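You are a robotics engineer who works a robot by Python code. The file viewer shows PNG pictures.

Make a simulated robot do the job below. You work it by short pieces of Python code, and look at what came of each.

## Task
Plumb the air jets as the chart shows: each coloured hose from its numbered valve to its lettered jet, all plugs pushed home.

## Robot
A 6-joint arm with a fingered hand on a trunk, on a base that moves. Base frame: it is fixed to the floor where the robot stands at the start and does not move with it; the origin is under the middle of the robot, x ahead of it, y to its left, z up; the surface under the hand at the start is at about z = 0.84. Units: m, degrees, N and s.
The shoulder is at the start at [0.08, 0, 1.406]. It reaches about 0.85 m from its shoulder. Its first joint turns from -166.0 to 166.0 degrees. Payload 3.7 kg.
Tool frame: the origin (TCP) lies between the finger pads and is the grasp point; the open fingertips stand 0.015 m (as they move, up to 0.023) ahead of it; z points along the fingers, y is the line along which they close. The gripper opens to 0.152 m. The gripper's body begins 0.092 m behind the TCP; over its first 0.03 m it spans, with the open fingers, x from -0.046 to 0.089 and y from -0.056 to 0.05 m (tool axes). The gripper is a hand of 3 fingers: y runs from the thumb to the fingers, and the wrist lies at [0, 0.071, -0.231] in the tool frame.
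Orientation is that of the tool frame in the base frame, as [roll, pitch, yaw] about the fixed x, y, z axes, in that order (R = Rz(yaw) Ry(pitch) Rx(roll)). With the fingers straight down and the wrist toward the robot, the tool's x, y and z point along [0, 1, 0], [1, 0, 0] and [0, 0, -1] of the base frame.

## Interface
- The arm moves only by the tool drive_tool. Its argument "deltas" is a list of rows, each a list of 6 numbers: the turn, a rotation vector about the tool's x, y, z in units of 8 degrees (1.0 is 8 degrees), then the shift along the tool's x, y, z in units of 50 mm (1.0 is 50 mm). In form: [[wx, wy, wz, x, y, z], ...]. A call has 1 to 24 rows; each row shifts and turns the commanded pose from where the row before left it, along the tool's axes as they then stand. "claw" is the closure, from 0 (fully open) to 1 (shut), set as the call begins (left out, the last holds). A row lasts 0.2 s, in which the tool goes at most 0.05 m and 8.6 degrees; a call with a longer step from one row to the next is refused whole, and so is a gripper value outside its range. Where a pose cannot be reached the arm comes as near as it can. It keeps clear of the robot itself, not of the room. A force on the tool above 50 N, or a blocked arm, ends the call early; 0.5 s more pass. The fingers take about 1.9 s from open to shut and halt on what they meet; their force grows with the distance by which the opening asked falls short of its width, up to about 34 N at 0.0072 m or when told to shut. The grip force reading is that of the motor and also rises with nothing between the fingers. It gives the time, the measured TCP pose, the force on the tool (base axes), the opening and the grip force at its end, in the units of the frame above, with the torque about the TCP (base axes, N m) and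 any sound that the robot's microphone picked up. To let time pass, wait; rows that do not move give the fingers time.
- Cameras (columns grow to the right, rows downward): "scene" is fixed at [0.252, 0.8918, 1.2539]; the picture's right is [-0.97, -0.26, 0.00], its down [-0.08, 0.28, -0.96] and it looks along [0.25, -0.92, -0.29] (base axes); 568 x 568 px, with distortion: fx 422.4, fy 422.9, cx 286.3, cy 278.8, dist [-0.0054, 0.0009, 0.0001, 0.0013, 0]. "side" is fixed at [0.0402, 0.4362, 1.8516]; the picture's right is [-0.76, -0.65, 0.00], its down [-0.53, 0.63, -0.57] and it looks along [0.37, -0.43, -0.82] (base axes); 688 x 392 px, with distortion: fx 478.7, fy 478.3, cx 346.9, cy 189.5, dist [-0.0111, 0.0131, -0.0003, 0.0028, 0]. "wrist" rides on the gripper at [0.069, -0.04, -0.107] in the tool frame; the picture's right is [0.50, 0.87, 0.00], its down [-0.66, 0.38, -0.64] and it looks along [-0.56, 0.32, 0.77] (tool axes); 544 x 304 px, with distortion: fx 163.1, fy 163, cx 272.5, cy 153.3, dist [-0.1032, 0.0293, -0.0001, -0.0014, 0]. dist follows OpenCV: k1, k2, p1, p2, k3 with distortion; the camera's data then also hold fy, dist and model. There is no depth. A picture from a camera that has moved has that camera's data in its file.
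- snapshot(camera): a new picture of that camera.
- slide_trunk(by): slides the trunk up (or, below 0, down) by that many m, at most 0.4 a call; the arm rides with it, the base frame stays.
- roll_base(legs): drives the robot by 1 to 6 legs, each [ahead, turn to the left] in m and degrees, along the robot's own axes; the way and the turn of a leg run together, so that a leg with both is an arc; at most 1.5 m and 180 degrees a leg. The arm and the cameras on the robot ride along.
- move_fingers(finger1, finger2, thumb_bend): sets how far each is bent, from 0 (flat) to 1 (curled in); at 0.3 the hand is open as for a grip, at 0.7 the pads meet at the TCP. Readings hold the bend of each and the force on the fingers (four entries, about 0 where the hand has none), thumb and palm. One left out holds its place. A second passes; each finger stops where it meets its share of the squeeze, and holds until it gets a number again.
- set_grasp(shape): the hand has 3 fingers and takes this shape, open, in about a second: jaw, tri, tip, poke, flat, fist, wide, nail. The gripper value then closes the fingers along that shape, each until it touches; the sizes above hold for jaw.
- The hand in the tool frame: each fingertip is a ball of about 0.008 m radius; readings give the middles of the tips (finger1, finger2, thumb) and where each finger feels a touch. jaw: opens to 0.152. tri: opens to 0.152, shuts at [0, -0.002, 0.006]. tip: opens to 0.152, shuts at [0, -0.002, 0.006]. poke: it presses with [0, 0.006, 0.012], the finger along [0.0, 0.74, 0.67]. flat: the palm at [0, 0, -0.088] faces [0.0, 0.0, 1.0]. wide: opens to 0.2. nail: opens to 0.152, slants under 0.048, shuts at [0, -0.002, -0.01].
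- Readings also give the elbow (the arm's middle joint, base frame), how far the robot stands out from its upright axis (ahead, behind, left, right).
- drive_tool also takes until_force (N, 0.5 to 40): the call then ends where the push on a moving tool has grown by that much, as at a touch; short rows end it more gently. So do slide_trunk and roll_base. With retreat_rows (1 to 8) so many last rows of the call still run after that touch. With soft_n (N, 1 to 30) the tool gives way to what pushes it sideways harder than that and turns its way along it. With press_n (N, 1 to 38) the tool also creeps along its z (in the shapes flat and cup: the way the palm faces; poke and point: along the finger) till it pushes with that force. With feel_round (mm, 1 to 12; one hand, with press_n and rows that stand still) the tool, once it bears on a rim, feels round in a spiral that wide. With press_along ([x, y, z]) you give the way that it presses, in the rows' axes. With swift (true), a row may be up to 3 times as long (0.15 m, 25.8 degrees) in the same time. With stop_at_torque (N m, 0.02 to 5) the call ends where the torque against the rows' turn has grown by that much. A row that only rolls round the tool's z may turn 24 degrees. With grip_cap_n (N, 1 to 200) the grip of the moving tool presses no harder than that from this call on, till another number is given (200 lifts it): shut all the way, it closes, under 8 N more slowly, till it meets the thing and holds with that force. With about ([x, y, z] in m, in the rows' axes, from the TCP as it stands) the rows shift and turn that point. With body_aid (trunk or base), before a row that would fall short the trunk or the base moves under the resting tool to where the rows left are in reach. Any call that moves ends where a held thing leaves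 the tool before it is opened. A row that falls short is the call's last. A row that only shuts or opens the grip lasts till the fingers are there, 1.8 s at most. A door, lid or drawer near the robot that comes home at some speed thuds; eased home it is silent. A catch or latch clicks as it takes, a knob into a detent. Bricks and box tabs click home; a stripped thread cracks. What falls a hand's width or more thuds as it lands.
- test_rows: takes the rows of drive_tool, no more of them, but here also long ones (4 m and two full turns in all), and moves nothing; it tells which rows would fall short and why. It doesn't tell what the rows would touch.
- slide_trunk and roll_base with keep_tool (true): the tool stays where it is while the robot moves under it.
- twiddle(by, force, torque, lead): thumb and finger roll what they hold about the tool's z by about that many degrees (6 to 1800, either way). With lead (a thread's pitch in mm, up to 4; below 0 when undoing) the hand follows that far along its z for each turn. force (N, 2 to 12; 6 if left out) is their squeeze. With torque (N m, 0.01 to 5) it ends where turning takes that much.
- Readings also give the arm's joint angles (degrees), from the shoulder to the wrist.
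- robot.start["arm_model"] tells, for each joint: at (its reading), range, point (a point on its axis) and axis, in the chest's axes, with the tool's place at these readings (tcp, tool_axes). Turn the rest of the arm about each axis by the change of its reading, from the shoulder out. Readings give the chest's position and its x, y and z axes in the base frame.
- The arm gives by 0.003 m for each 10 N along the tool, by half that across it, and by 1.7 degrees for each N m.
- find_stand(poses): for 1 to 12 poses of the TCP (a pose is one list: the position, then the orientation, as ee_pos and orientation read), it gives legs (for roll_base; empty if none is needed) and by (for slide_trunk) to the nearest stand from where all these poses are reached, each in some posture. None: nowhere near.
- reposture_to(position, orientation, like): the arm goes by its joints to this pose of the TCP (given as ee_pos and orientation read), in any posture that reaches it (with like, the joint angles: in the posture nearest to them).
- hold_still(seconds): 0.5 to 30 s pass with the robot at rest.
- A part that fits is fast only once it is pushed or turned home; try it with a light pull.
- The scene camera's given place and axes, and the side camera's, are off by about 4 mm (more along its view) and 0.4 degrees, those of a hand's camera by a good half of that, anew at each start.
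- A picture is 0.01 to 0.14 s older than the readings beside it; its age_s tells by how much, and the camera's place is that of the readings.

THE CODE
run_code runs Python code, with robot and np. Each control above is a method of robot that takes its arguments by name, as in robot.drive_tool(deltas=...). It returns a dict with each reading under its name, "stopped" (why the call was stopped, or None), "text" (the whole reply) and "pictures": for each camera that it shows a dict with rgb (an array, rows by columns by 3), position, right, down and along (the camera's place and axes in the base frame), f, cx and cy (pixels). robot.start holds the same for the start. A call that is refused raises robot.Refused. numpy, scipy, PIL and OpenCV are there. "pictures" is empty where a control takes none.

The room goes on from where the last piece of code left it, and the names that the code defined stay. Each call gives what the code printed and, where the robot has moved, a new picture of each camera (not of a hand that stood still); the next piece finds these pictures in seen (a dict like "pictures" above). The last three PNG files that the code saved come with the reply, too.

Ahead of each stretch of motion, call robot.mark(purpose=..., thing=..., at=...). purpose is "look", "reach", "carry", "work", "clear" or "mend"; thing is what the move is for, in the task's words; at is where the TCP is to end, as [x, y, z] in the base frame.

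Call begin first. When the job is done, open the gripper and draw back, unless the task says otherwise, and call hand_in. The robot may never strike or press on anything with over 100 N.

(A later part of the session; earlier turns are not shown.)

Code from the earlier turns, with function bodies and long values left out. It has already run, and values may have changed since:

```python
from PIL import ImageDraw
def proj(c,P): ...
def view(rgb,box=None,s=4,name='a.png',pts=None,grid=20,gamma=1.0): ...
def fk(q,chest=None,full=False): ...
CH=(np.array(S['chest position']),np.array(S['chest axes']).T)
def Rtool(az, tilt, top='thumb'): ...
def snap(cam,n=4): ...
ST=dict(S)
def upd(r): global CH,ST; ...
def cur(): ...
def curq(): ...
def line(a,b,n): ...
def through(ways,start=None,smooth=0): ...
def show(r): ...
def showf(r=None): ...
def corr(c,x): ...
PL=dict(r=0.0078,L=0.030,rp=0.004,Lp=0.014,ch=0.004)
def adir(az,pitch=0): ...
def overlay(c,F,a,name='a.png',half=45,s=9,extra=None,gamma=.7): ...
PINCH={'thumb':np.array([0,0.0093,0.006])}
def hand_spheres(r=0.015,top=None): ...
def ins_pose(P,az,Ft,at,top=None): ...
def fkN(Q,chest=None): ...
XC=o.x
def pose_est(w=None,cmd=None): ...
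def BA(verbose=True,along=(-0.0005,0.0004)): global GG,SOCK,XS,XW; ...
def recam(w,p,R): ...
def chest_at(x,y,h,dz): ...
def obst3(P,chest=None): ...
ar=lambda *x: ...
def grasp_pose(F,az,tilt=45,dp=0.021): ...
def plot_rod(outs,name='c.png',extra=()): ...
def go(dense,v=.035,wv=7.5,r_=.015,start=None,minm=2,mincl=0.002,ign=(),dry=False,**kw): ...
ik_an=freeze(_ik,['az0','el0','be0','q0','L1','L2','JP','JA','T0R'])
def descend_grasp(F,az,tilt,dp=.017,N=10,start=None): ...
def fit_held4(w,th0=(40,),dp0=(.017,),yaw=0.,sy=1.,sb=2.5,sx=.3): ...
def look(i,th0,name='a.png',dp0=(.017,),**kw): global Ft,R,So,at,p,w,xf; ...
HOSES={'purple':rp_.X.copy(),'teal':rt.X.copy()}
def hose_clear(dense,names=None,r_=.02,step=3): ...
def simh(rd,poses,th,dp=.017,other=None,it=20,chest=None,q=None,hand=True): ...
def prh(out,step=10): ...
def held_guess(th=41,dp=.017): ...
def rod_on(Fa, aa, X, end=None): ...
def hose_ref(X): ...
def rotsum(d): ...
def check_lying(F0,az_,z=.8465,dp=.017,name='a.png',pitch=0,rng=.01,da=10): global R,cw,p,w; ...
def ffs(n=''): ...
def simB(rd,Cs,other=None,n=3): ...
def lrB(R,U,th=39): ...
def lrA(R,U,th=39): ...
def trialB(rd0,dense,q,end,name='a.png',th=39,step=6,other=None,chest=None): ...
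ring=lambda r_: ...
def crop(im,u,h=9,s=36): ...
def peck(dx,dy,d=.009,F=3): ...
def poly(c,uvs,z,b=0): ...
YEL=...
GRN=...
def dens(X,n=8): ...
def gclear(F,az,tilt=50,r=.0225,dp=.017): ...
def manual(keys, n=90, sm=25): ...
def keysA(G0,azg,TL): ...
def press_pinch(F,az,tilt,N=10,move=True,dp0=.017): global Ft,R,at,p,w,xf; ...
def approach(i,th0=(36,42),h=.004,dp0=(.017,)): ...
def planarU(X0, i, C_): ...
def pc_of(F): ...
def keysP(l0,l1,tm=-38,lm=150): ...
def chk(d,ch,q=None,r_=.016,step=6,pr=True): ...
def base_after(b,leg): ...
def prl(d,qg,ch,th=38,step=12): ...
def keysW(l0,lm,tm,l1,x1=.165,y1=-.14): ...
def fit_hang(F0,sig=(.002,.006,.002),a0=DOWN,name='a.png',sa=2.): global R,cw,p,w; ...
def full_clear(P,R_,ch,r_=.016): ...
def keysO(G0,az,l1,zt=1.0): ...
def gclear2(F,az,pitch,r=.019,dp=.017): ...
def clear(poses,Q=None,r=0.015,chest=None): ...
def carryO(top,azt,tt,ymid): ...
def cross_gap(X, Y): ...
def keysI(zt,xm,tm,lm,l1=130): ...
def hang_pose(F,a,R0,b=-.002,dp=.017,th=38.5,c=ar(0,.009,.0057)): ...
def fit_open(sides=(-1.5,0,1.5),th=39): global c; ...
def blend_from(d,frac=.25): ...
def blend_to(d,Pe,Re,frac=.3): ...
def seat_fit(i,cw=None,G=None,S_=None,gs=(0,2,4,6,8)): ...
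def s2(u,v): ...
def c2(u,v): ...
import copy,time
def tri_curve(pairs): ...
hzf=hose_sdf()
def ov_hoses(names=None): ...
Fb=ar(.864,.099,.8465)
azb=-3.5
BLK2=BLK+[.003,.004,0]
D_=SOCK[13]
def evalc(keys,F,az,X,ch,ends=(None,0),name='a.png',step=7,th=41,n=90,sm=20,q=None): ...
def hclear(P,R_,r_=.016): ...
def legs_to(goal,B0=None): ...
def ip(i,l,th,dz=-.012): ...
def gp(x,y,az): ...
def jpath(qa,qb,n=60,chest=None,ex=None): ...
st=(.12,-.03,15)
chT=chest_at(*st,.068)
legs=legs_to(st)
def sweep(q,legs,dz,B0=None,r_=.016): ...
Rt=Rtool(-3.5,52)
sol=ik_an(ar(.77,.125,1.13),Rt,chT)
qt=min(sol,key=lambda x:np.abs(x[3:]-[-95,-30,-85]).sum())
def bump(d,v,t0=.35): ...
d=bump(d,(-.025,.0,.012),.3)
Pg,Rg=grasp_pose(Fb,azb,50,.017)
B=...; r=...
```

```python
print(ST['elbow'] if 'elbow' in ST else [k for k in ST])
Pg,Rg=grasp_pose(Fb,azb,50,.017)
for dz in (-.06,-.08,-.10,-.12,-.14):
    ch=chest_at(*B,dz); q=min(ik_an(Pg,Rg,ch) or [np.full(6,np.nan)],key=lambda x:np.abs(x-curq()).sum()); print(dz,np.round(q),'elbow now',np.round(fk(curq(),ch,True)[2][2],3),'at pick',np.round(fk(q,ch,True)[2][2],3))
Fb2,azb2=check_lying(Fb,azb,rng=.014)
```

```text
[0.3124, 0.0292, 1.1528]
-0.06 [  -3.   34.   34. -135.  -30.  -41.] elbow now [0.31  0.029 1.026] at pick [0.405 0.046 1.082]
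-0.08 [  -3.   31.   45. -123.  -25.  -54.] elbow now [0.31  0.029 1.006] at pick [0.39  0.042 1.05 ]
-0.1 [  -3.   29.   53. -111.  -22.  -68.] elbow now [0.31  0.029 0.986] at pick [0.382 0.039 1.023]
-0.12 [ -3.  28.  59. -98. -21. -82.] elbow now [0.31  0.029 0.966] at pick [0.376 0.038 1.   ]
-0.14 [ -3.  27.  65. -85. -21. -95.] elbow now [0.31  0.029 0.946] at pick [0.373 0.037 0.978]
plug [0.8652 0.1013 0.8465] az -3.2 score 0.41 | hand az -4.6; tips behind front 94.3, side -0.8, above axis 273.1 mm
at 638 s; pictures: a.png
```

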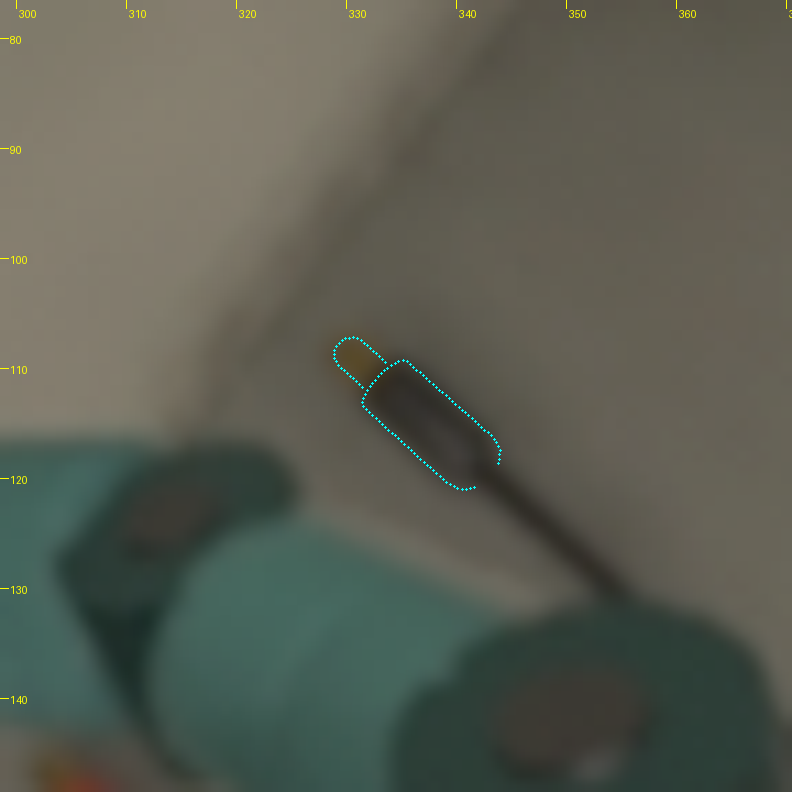

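```python
Fb,azb=Fb2,azb2
r=upd(robot.slide_trunk(by=-.163)); show(r)
Pg,Rg=grasp_pose(Fb,azb,50,.017)
d=through([(Pg+[-.025,0,.05],Rg),(Pg+[0,0,.026],Rg)],smooth=10)
r=go(d,v=.03); showf()
Fb2,azb2=check_lying(Fb,azb,rng=.006)
```

```text
t 640.5 stop None pos [0.7728, 0.1068, 0.9681] rpy [-127.9, 0.0, -94.8] F [-0.1, 0.4, -0.6] w 0.0382 ff 0.1 q [-8.2, 15.2, 0.0, 95.7, -57.8, -32.3, -127.8] chest [0.1193, -0.0362, 1.3129]
rows 5 margin 46.7 step 16.9 q3min 59 {'table': (0.0238, 4, 1), 'wall': (0.058, 4, 4), 'chart': (0.0532, 3, 13)} qend [ -3.  28.  59. -99. -20. -81.]
t 642.0 stop None pos [0.848, 0.1033, 0.8838] rpy [-129.8, 0.0, -93.1] F [-0.1, 0.1, 0.0] w 0.0378 ff 0.2 q [-3.2, 27.8, 0.0, 58.9, -99.4, -20.6, -80.0] chest [0.1195, -0.0362, 1.3128]
bend [0.64, 0.64, 1.0] forces [0.1, 0.0, 0.0, 0.0, 0.0, 0.0] tips [[0.0174, 0.0104, 0.0055], [-0.0165, 0.0094, 0.006], [0.0, 0.0307, -0.0405]] {}
plug [0.8689 0.0996 0.8465] az 16.2 score 0.37 | hand az -3.2; tips behind front 20.9, side 8.7, above axis 26.2 mm
at 642 s; pictures: scene, wrist, side, a.png
```

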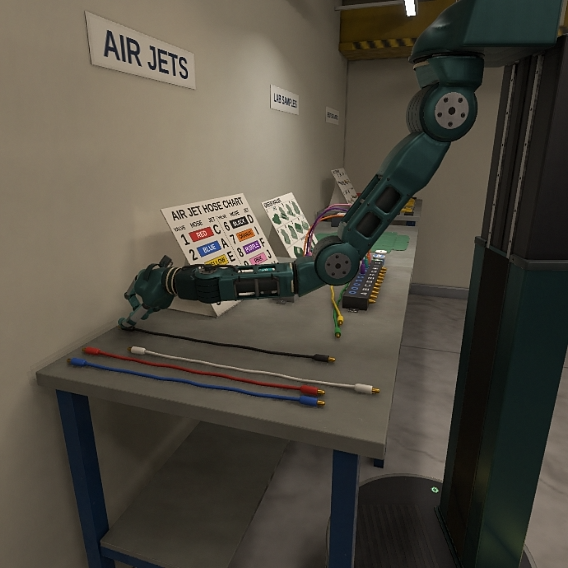

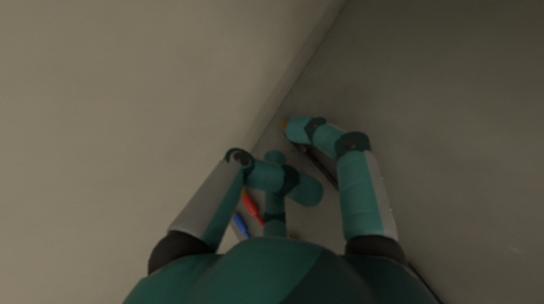

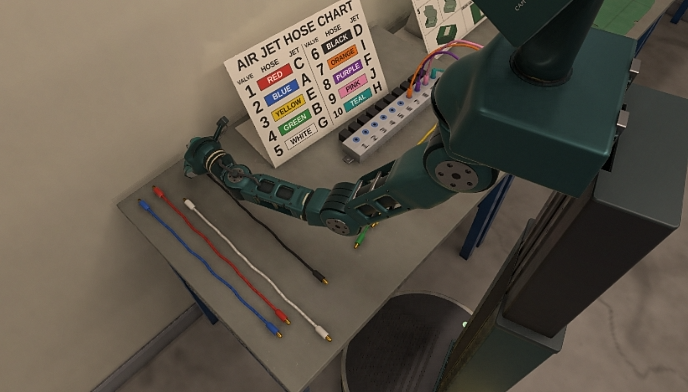

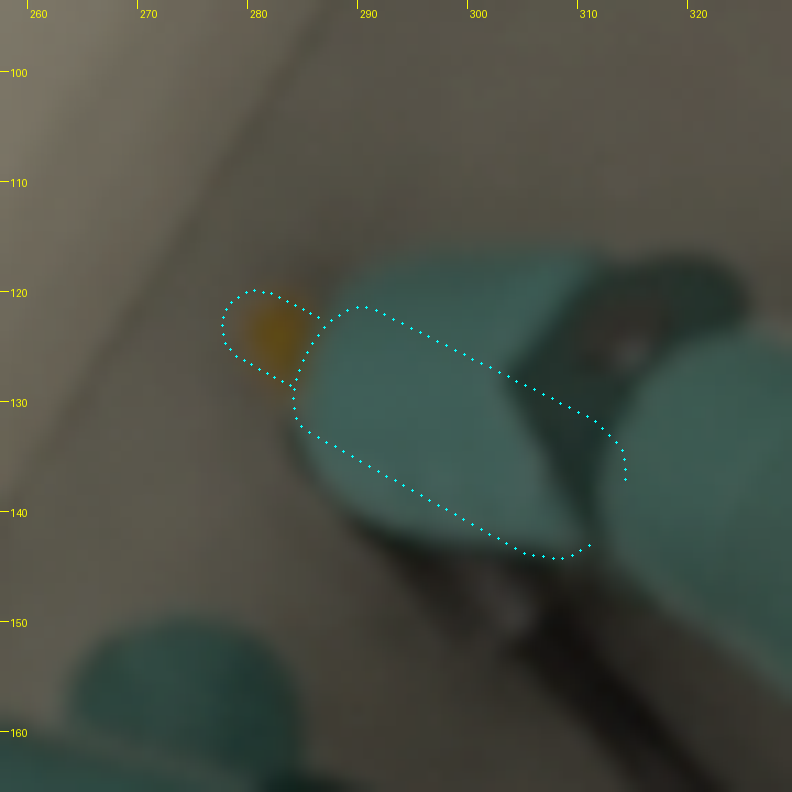

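```python
w=snap('wrist',12); p,R=pose_est(w); cw=corr(recam(w,p,R),XW)
cb=dict(cw); cb['rgb']=np.clip(cw['rgb'].astype(float)*1.7,0,255).astype(np.uint8)
overlay(cb,Fb,adir(azb),'a.png',half=36,s=13,gamma=.6,extra=proj(cw,np.array([Fb-adir(azb)*s for s in (.03,.04,.05,.06)])))
Fb2,azb2=check_lying(Fb,azb,rng=.002,da=1,name='b.png')
```

```text
plug [0.8661 0.102  0.8465] az -1.7 score 0.35 | hand az -3.2; tips behind front 19.7, side -0.5, above axis 26.2 mm
at 642 s; pictures: a.png, b.png
```

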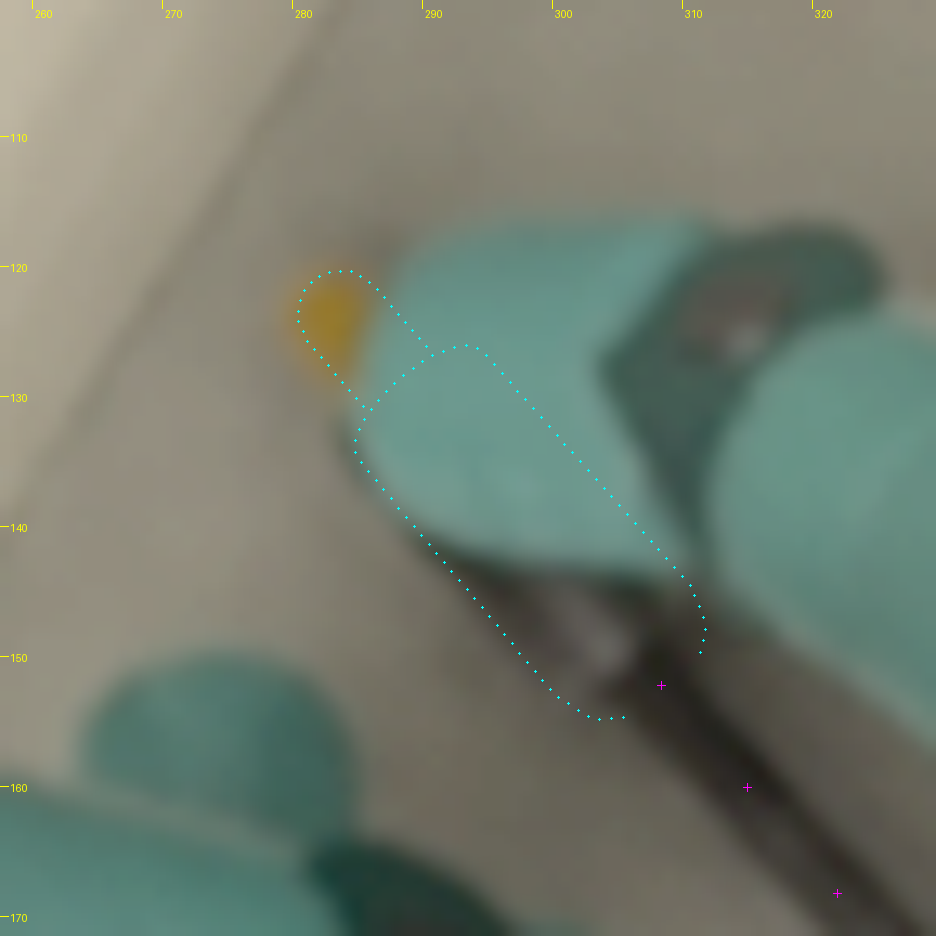

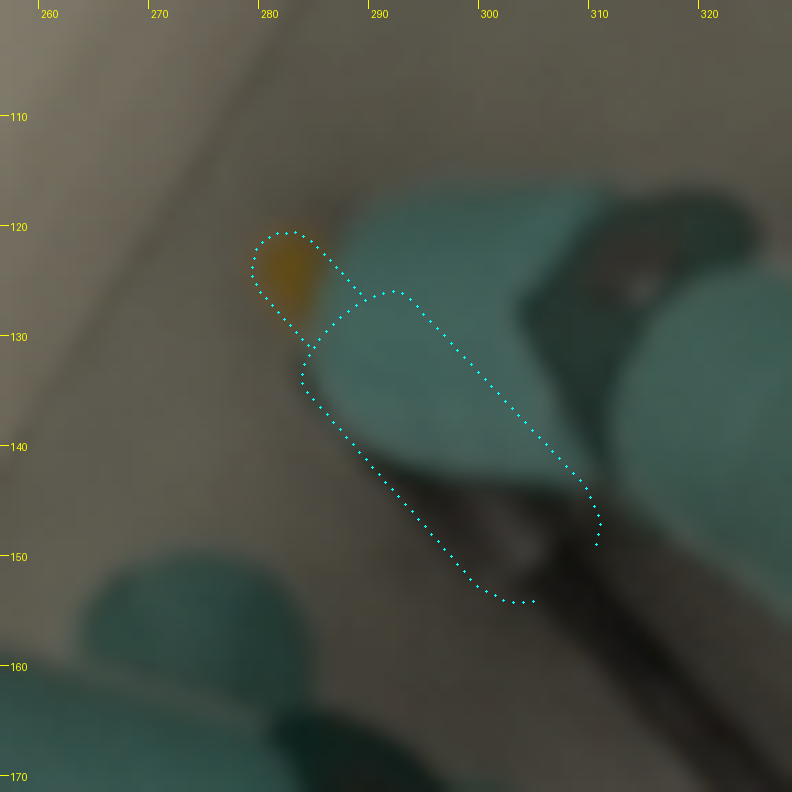

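```python
Fb=ar(.8658,.1017,.8465); azb=-3.2
r=descend_grasp(Fb,azb,50,start=(p,R))
F2,az2=check_lying(Fb,azb,rng=.002,da=2,name='b.png')
```

```text
rows 2 margin 49.8 step 8.0 q3min 51 {'table': (0.0018, 1, 1), 'wall': (0.0573, 0, 4), 'chart': (0.0575, 0, 13)} qend [  -3.   29.   52. -113.  -22.  -65.]
t 643.3 stop None pos [0.8481, 0.1014, 0.8608] rpy [-130.2, -0.1, -93.2] F [0.2, -0.1, 0.0] w 0.038 ff 0.1 q [-3.1, 29.2, 0.0, 51.8, -112.5, -21.9, -65.9] chest [0.1196, -0.0361, 1.3128]
t 644.5 stop None pos [0.8473, 0.1018, 0.86] rpy [-129.7, 0.0, -93.0] F [-2.2, -0.1, 12.0] w 0.0382 ff 6.2 q [-3.1, 30.0, 0.0, 49.3, -117.1, -22.8, -61.1] chest [0.1147, -0.0367, 1.3134]
bend [0.65, 0.65, 1.0] forces [6.5, 5.7, 0.1, 0.1, 0.0, 0.0] tips [[0.0158, 0.0082, 0.0074], [-0.0151, 0.0083, 0.0066], [0.0, 0.0307, -0.0405]] {'touch': [[0.0177, 0.0158, 0.0119], [-0.0173, 0.0147, 0.0133], None]}
plug [0.8656 0.1018 0.8465] az -3.5 score 0.41 | hand az -3.0; tips behind front 18.0, side -1.4, above axis 3.4 mm
at 644 s; pictures: scene, wrist, side, b.png
```

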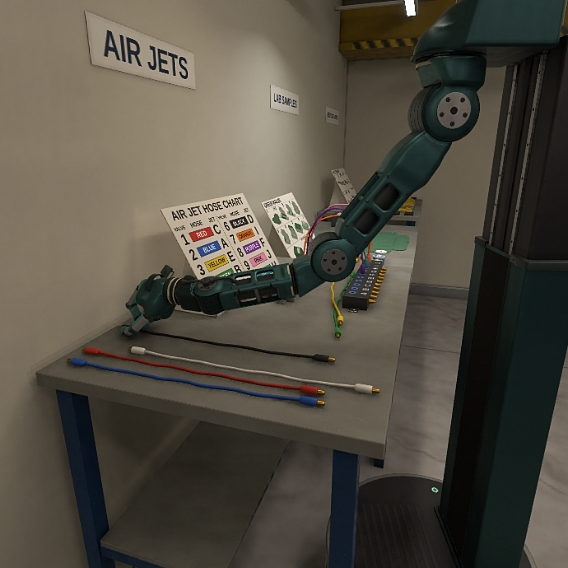

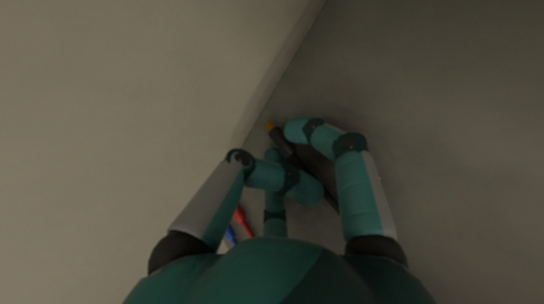

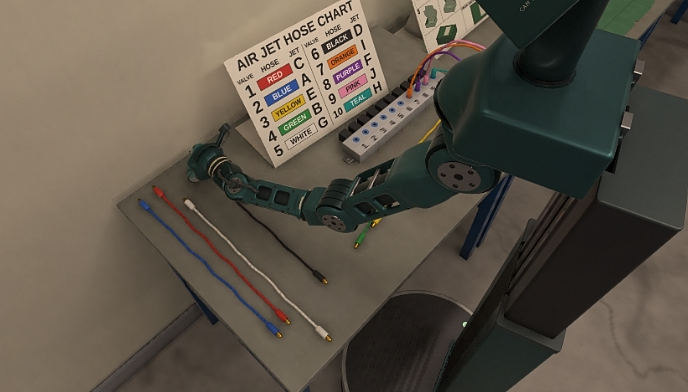

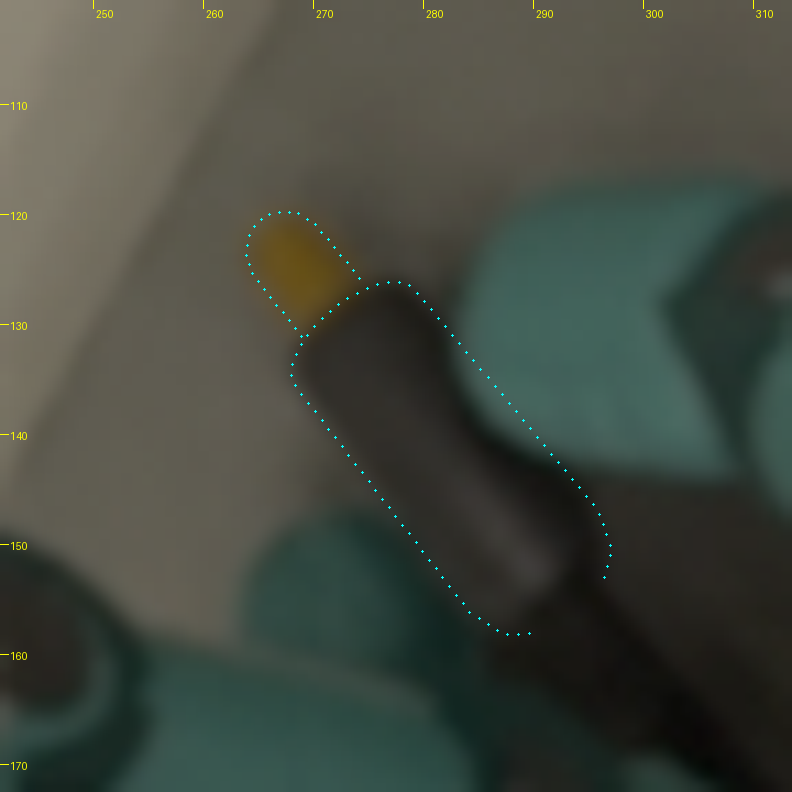

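```python
r=upd(robot.move_fingers(finger1=1,finger2=1)); showf()
w=snap('wrist',6); Ft,at,xf,s_,c=fit_held4(w,th0=(39,),dp0=(.018,)); print(np.round(xf,1),round(s_,2))
if min(ST['finger forces'][:2])>10 and ST['fingertips'][0][0]-ST['fingertips'][1][0]>.019:
    robot.mark(purpose='carry',thing='black hose plug to jet D',at=[float(v) for v in ins_pose(D_+[0,0,.03],235,Ft,at)[0]])
    r=upd(robot.slide_trunk(by=.162)); show(r); showf()
    w=snap('wrist',6); Ft,at,xf,s_,c=fit_held4(w,th0=(39,43),dp0=(.018,)); print(np.round(xf,1),round(s_,2)); overlay(c,Ft,at,'a.png',half=36,s=12,gamma=.55)
    sc=snap('scene',6); view(sc['rgb'],(60,200,360,400),s=4,name='b.png',gamma=.7)
```

```text
bend [0.68, 0.68, 1.0] forces [18.8, 16.3, 0.0, 0.1, 0.0, 0.1] tips [[0.0122, 0.0076, 0.0056], [-0.0112, 0.0076, 0.005], [0.0004, 0.0287, -0.0402]] {'touch': [[0.0083, 0.0094, 0.006], [-0.0077, 0.0079, 0.006], None]}
[36.4 17.  -0.4 -0.4 -0.1] 0.42
t 647.9 stop None pos [0.8474, 0.1019, 1.0136] rpy [-130.3, -0.1, -93.2] F [-0.1, 0.4, 0.3] w 0.0381 ff 10.2 q [-3.1, 29.6, 0.0, 49.8, -116.1, -22.6, -62.1] chest [0.1192, -0.0366, 1.4729]
bend [0.67, 0.68, 1.0] forces [10.4, 10.6, 0.0, 0.0, 0.0, 0.1] tips [[0.0136, 0.0067, 0.005], [-0.0112, 0.0076, 0.005], [0.0002, 0.0298, -0.0411]] {'touch': [[0.0076, 0.0081, 0.0058], [-0.0061, 0.0076, 0.006], None]}
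[39.1 16.9 -1.  -0.6 -0.1] 0.52
at 648 s; pictures: scene, wrist, side, a.png, b.png
```

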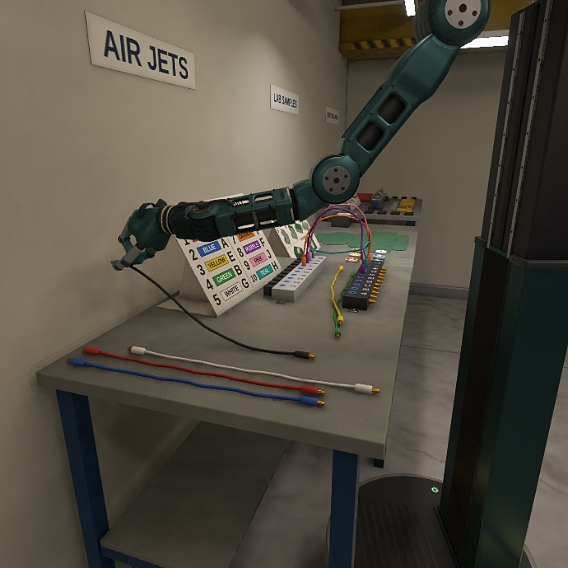

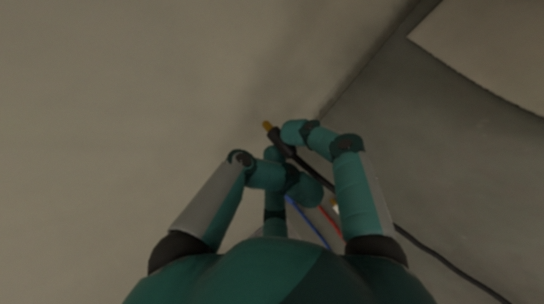

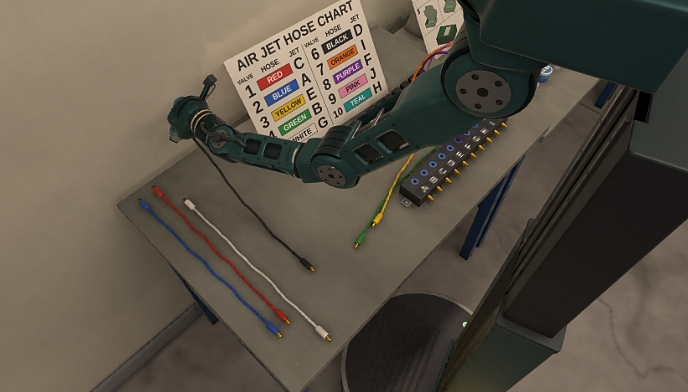

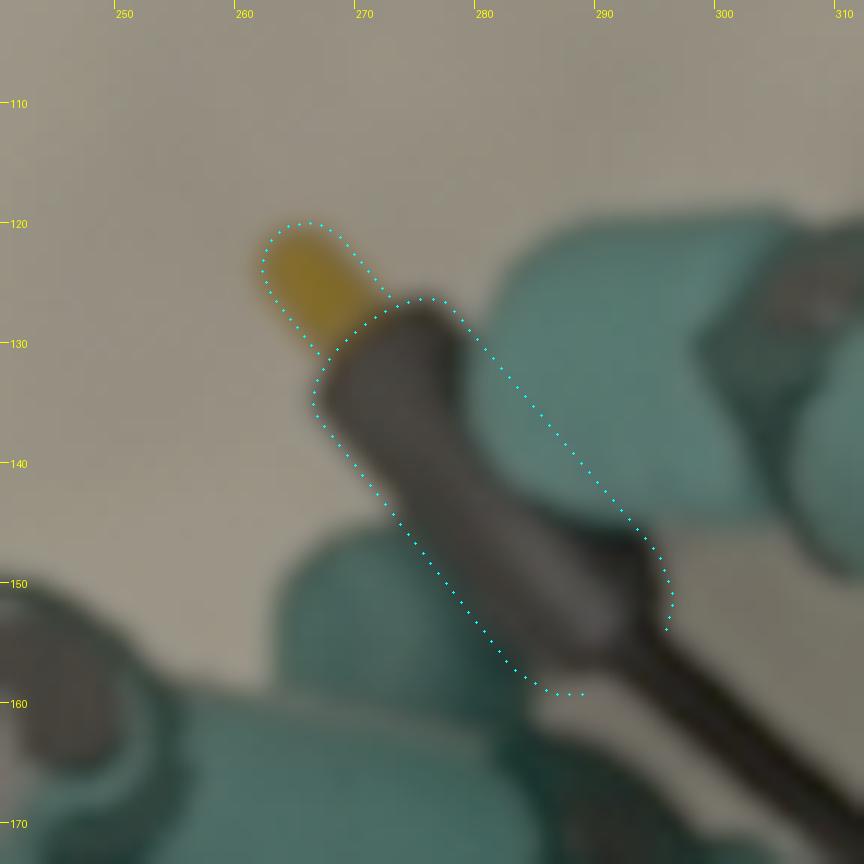

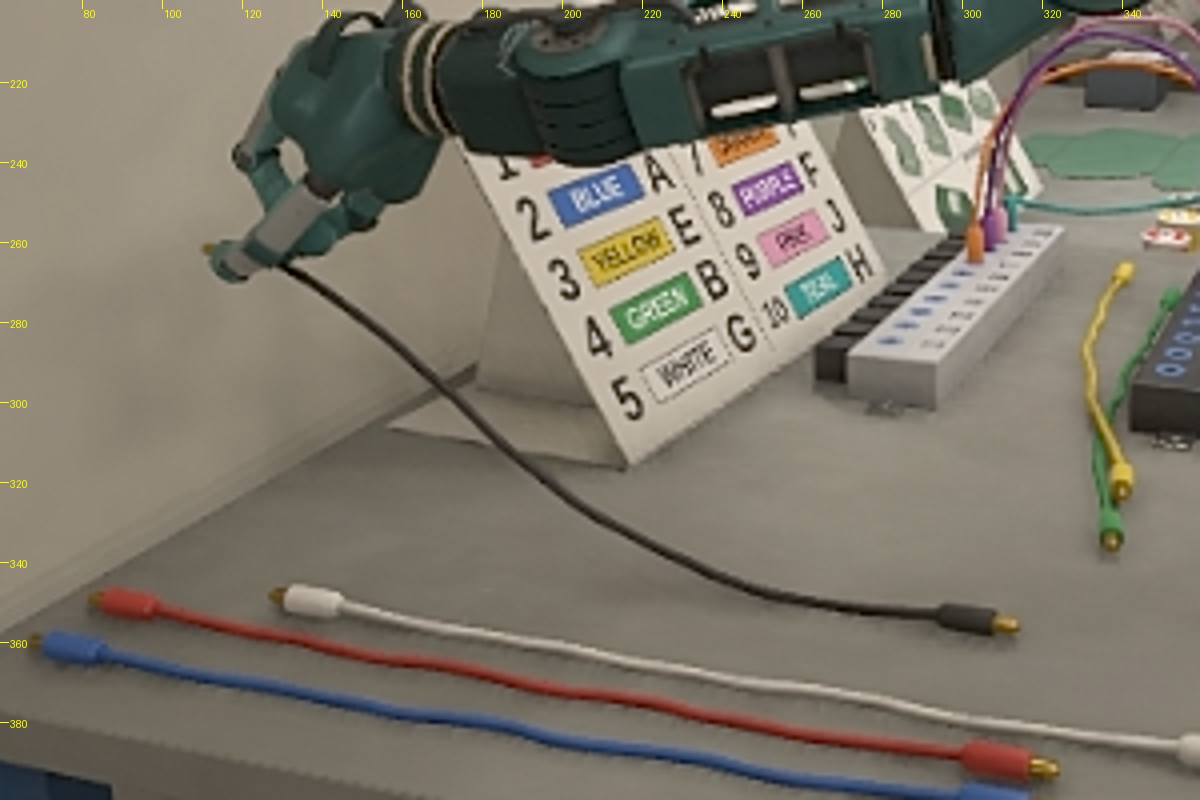

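```python
p,R=pose_est(); cc=corr(sc,XC); cc['cx']+=1
box=(90,230,330,380); s=6; im=view(sc['rgb'],box,s,None,gamma=.7); dr=ImageDraw.Draw(im)
RB={}
for e,col in ((None,(255,255,0)),(0,(0,255,255))):
    rd=rod_on(Fb,adir(azb),BLK2[1:]+[.002,.002,0],e); P0,R0=grasp_pose(Fb,azb,50,.017); o=simh(rd,line((P0,R0),(p,R),14),39,hand=False); RB[e]=rd
    for u in proj(cc,rd.X):
        X=(u[0]+.5-box[0])*s;Y=(u[1]+.5-box[1])*s; dr.ellipse([X-2,Y-2,X+2,Y+2],fill=col)
im.save('a.png')
```

```text
at 648 s; pictures: a.png
```

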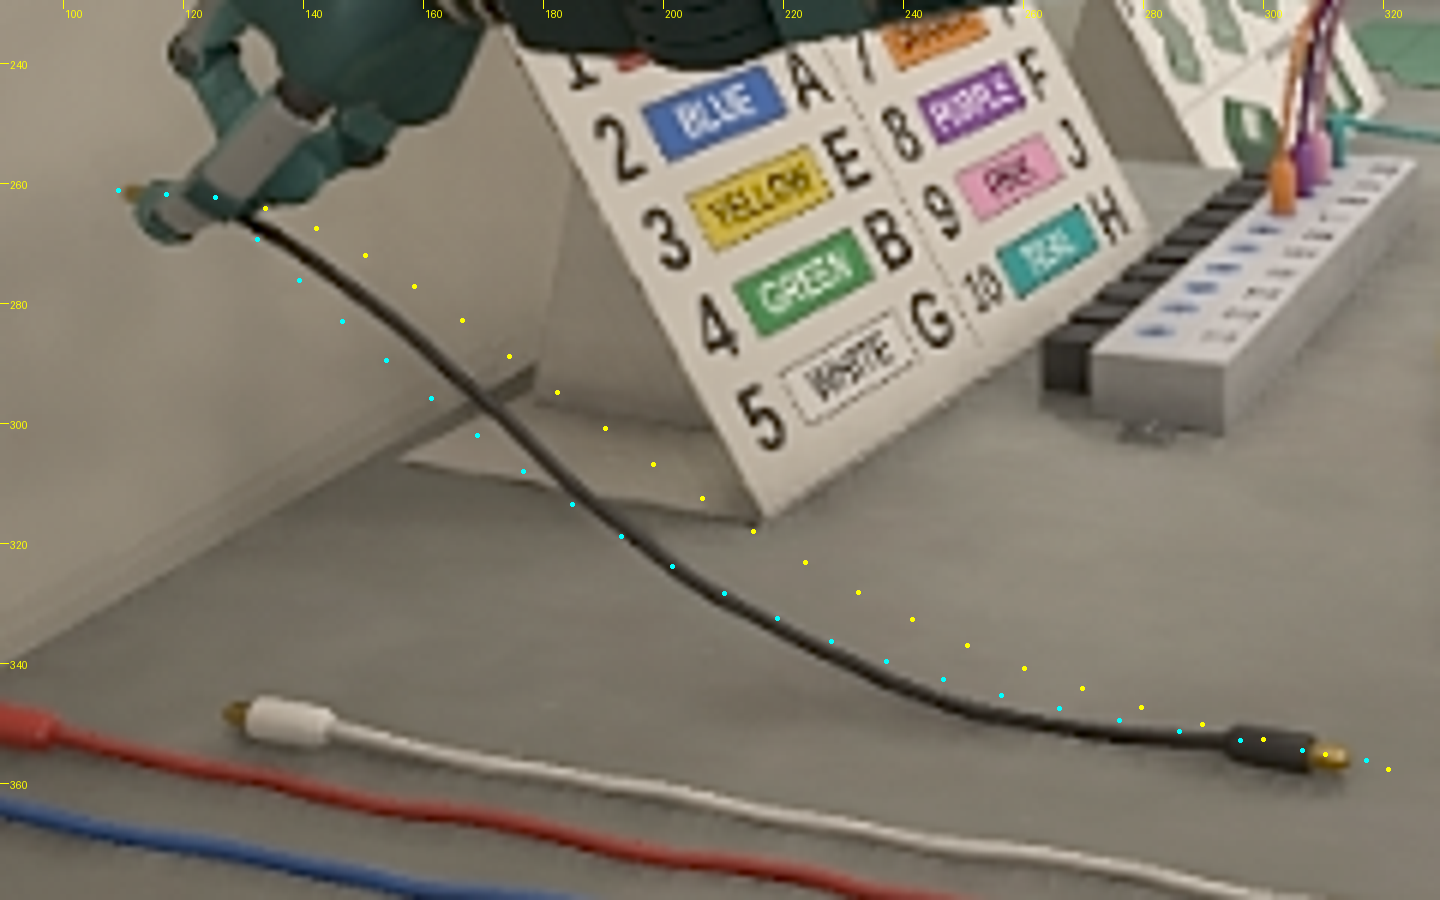

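```python
def semi(rd,k=.25,end=0,lg=None):
    if lg: rd.k*=(lg**3/rd.EI); rd.EI=lg**3
    rd.k[1 if end==0 else -2]=k*rd.k[2]; rd.B=np.kron(rd.D.T@(rd.k[:,None]*rd.D),np.eye(3)); return rd
im=view(sc['rgb'],box,s,None,gamma=.7); dr=ImageDraw.Draw(im)
for (k_,lg),col in (((.2,.12),(255,255,0)),((.5,.10),(0,255,255)),((2,.09),(255,0,255))):
    rd=semi(rod_on(Fb,adir(azb),BLK2[1:]+[.002,.002,0]),k_,0,lg); o=simh(rd,line((P0,R0),(p,R),14),39,hand=False); RB[k_]=rd
    for u in proj(cc,rd.X):
        X=(u[0]+.5-box[0])*s;Y=(u[1]+.5-box[1])*s; dr.ellipse([X-2,Y-2,X+2,Y+2],fill=col)
im.save('b.png')
pc=cur()[0]+cur()[1]@PINCH['thumb']
Kb=[(pc,-3.2,49.7),(ar(.835,.08,1.14),-8,64),(ar(.795,.01,1.235),-24,72),(ar(.715,-.11,1.25),-52,70),(ar(.615,-.235,1.215),-81,56),(ar(.505,-.305,1.15),-101,30),(ar(.425,-.32,1.06),-115,-6),(ar(.375,-.32,.98),-123,-31),(D_+[0,0,.075],-126,-39),(D_+[0,0,.05],-126,-39)]
Pe,Re=ins_pose(D_+[0,0,.018+PL['Lp']],234,*held_guess(40,.017))
d=blend_to(blend_from(manual(Kb,n=110,sm=20),.1),Pe,Re,.12)
fin=[]
for k_ in (.2,.5,2):
    o=simh(copy.deepcopy(RB[k_]),d[::2]+[d[-1]]*3,40); prh(o,14); fin.append(o[-1][2])
plot_rod(o[::5]+[o[-1]],'a.png',extra=list(HOSES.values())+[GRN,YEL]+fin)
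print(go(d,v=.04,dry=True) is not None)
```

```text
[0.847 0.102 1.014] kap  47.6 side  -0.2 hand 0.014 (0, 26) mid [0.652 0.113 0.882] tail [0.414 0.127 0.847] az  176 pitch   0
[0.792 0.015 1.233] kap  53.6 side   1.5 hand 0.016 (0, 26) mid [0.692 0.051 1.022] tail [0.53  0.105 0.854] az  161 pitch -28
[ 0.652 -0.184  1.239] kap  62.7 side   0.7 hand 0.018 (0, 27) mid [ 0.612 -0.084  1.029] tail [0.548 0.068 0.855] az  113 pitch -31
[ 0.473 -0.316  1.124] kap  86.9 side   3.0 hand 0.019 (0, 1) mid [ 0.506 -0.166  0.951] tail [0.542 0.043 0.847] az   81 pitch  -7
[ 0.352 -0.33   0.924] kap  66.4 side -56.7 hand 0.007 (0, 13) mid [ 0.476 -0.189  0.844] tail [0.543 0.043 0.847] az   72 pitch   1
[ 0.352 -0.33   0.924] kap  66.6 side -56.5 hand 0.007 (0, 13) mid [ 0.477 -0.189  0.844] tail [0.544 0.043 0.847] az   71 pitch   1
[0.847 0.102 1.014] kap  40.0 side  -0.2 hand 0.012 (0, 26) mid [0.653 0.113 0.881] tail [0.415 0.127 0.847] az  176 pitch   0
[0.792 0.015 1.233] kap  45.3 side   1.0 hand 0.013 (0, 26) mid [0.695 0.051 1.021] tail [0.536 0.104 0.853] az  161 pitch -25
[ 0.652 -0.184  1.239] kap  53.2 side   0.1 hand 0.015 (0, 26) mid [ 0.615 -0.086  1.029] tail [0.555 0.064 0.854] az  111 pitch -28
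[ 0.473 -0.316  1.124] kap  76.6 side   1.8 hand 0.020 (0, 2) mid [ 0.509 -0.168  0.954] tail [0.549 0.037 0.846] az   79 pitch  -6
[ 0.352 -0.33   0.924] kap  69.6 side -38.0 hand 0.014 (0, 15) mid [ 0.486 -0.194  0.857] tail [0.551 0.036 0.847] az   71 pitch   1
[ 0.352 -0.33   0.924] kap  69.7 side -38.0 hand 0.014 (0, 15) mid [ 0.486 -0.195  0.857] tail [0.551 0.036 0.847] az   71 pitch   1
[0.847 0.102 1.014] kap  20.2 side  -0.1 hand 0.007 (0, 26) mid [0.652 0.113 0.885] tail [0.416 0.127 0.847] az  176 pitch   0
[0.792 0.015 1.233] kap  23.1 side   0.5 hand 0.008 (0, 26) mid [0.692 0.053 1.026] tail [0.539 0.104 0.853] az  161 pitch -25
[ 0.652 -0.184  1.239] kap  27.0 side  -0.0 hand 0.009 (0, 26) mid [ 0.614 -0.081  1.036] tail [0.559 0.061 0.854] az  111 pitch -28
[ 0.473 -0.316  1.124] kap  37.6 side   0.7 hand 0.011 (0, 26) mid [ 0.512 -0.165  0.972] tail [0.552 0.029 0.847] az   79 pitch  -7
[ 0.352 -0.33   0.924] kap  29.0 side  -1.2 hand 0.009 (0, 26) mid [ 0.455 -0.186  0.876] tail [0.553 0.027 0.847] az   68 pitch   1
[ 0.352 -0.33   0.924] kap  29.0 side  -1.2 hand 0.009 (0, 26) mid [ 0.455 -0.186  0.876] tail [0.553 0.027 0.847] az   68 pitch   1
rows 30 margin 3.5 step 10.6 q3min 55 {'jet': (0.0392, 29, 0), 'wall': (0.0596, 0, 4), 'plugs': (0.0269, 29, 10)} qend [  89.   18.   77.    0.  -95. -130.]
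True
at 648 s; pictures: scene, wrist, side, b.png, a.png
```

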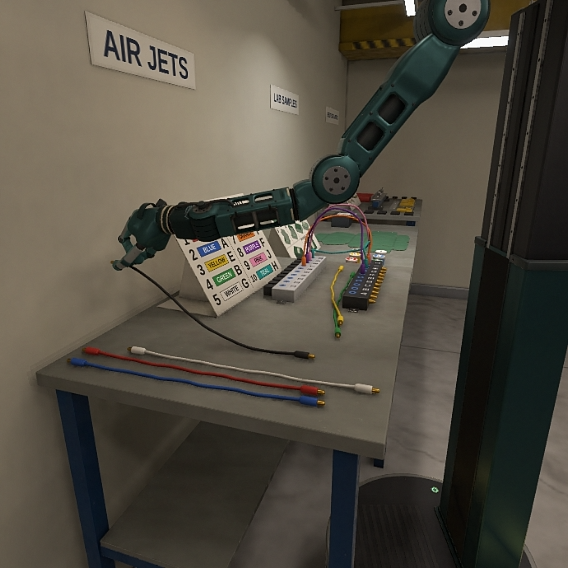

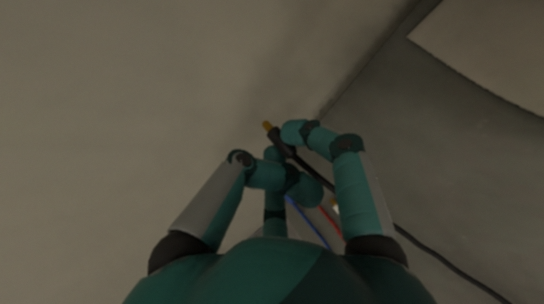

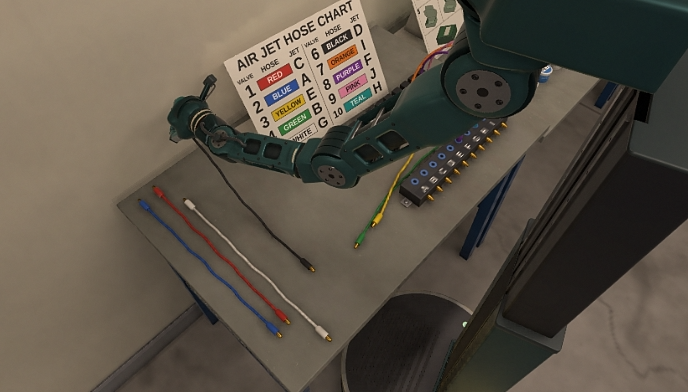

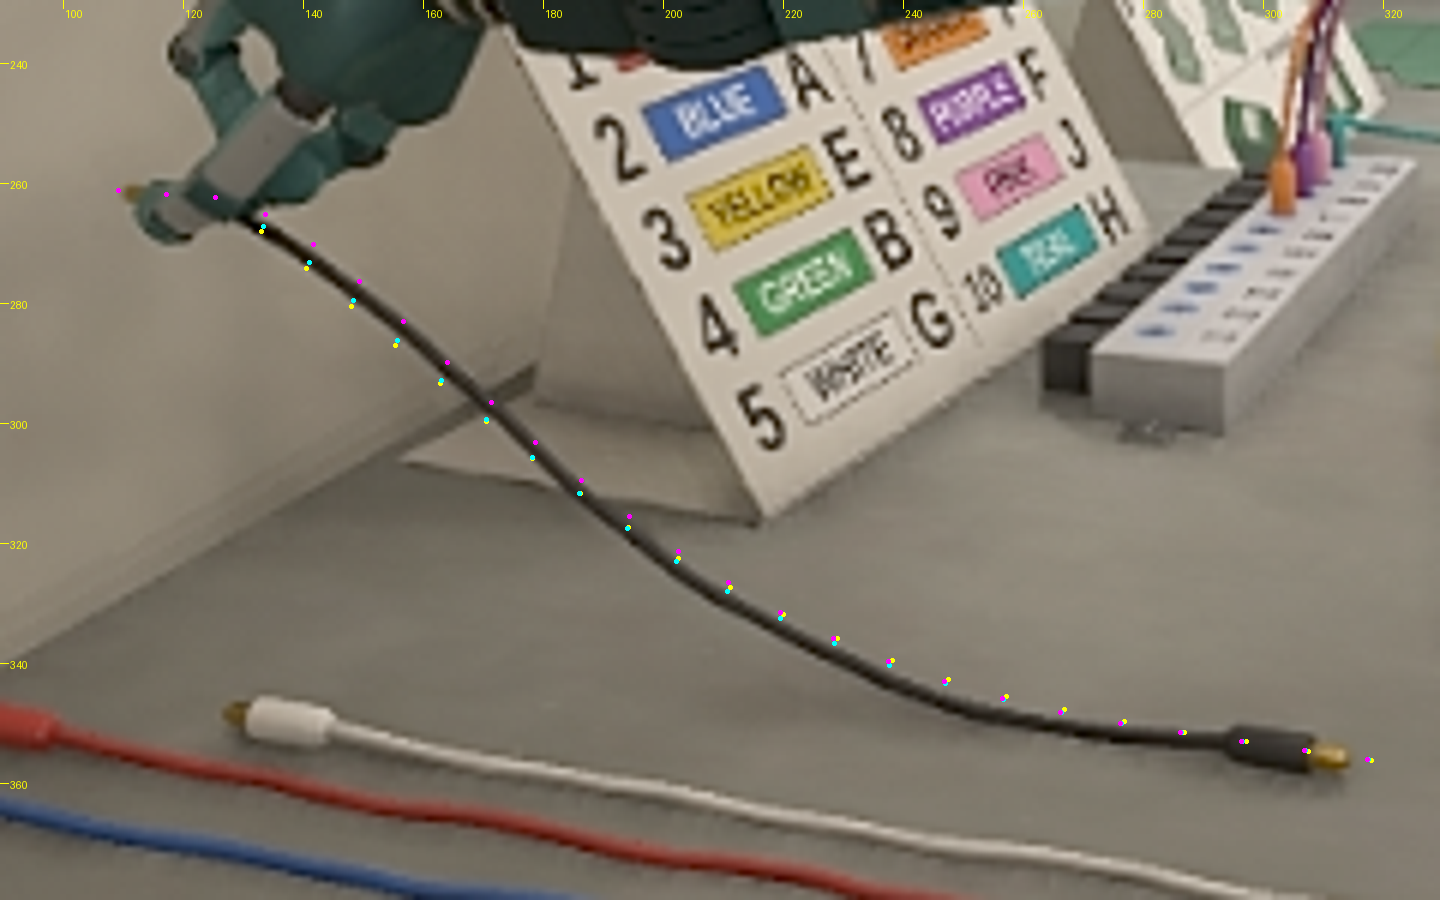

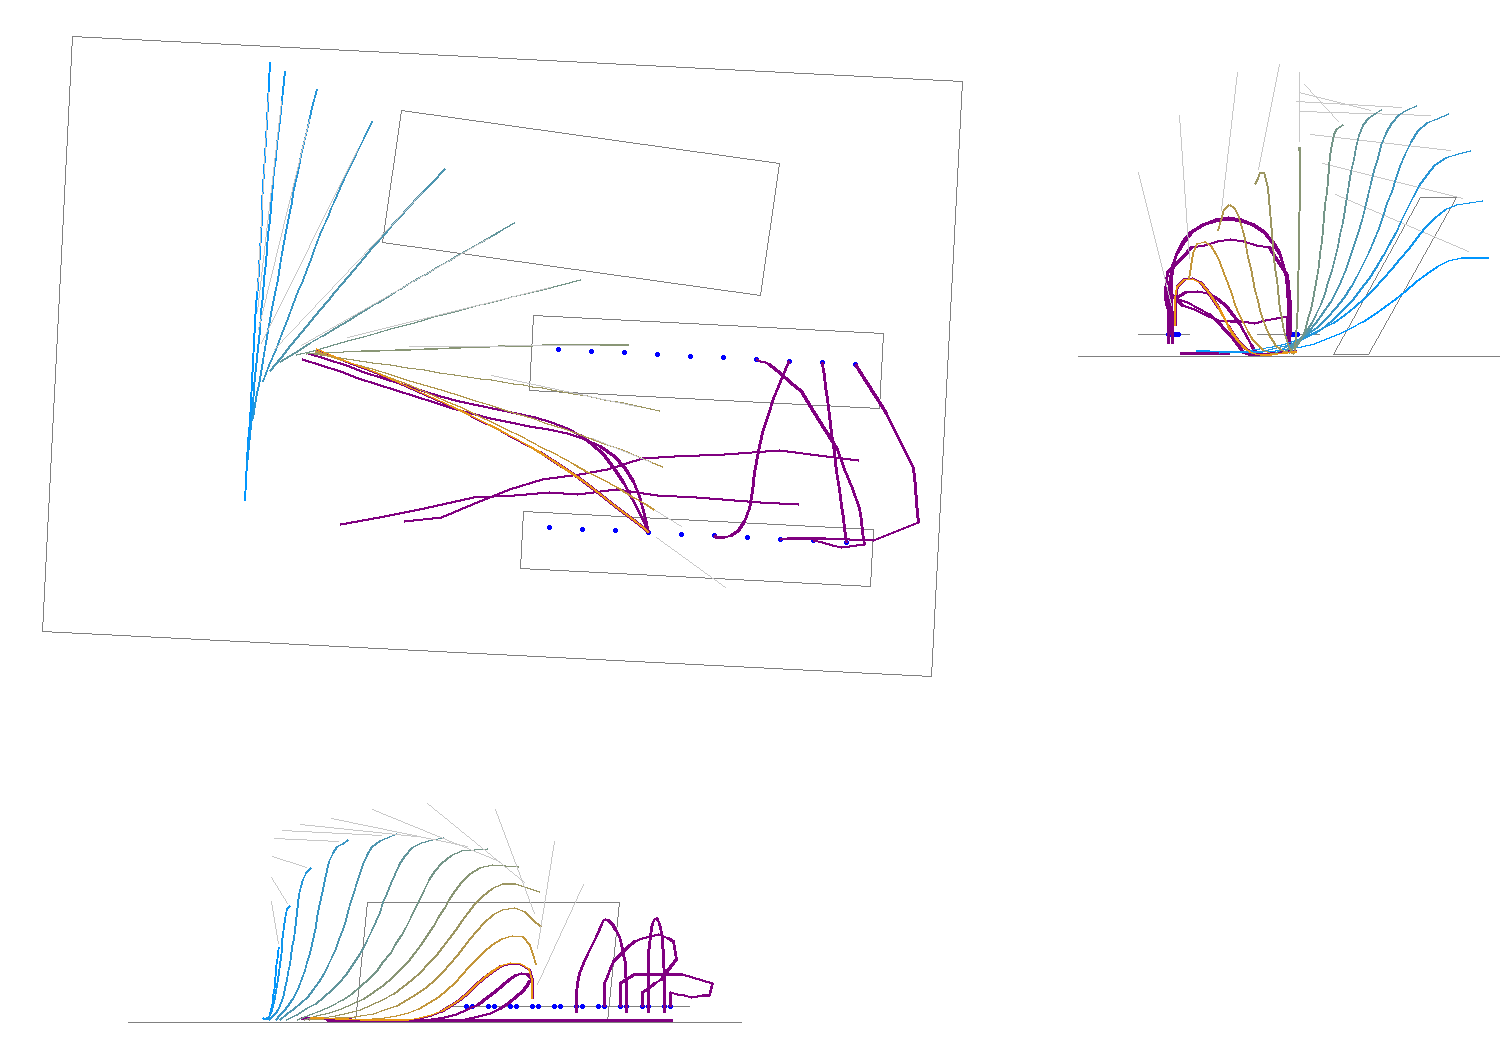

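```python
r=go(d,v=.042,wv=8); showf()
look(13,(38,44),dp0=(.017,)); 
sd=snap('side',6); sc=snap('scene',6); view(sc['rgb'],(230,190,420,370),s=5,name='b.png',gamma=.7)
```

```text
rows 29 margin 3.4 step 10.9 q3min 55 {'jet': (0.0392, 28, 0), 'wall': (0.0597, 0, 4), 'plugs': (0.0269, 28, 10)} qend [  89.   18.   77.    0.  -95. -130.]
t 654.7 stop None pos [0.3518, -0.3301, 0.9261] rpy [139.8, 0.1, 144.1] F [0.4, -0.4, 0.3] w 0.038 ff 9.6 q [89.5, 17.7, 0.0, 77.9, 0.2, -95.6, -129.7] chest [0.1197, -0.0369, 1.4726]
bend [0.67, 0.68, 1.0] forces [9.8, 10.0, 0.2, 0.1, 0.0, 0.1] tips [[0.0136, 0.0067, 0.005], [-0.0118, 0.0074, 0.005], [0.0007, 0.03, -0.0413]] {'touch': [[0.0072, 0.0076, 0.0069], [-0.0063, 0.0072, 0.0051], None]}
fit [48.3 18.  -2.9 -0.2 -0.1] 0.51 rings [0.5 1.7 0.3] [('B', 0.87), ('C', 0.91), ('D', 0.93), ('E', 0.94)] | tip-socket mm [-3.3 -5.4 19.1] axis deg [-4.5 -6.7]
at 655 s; pictures: scene, wrist, side, a.png, b.png
```

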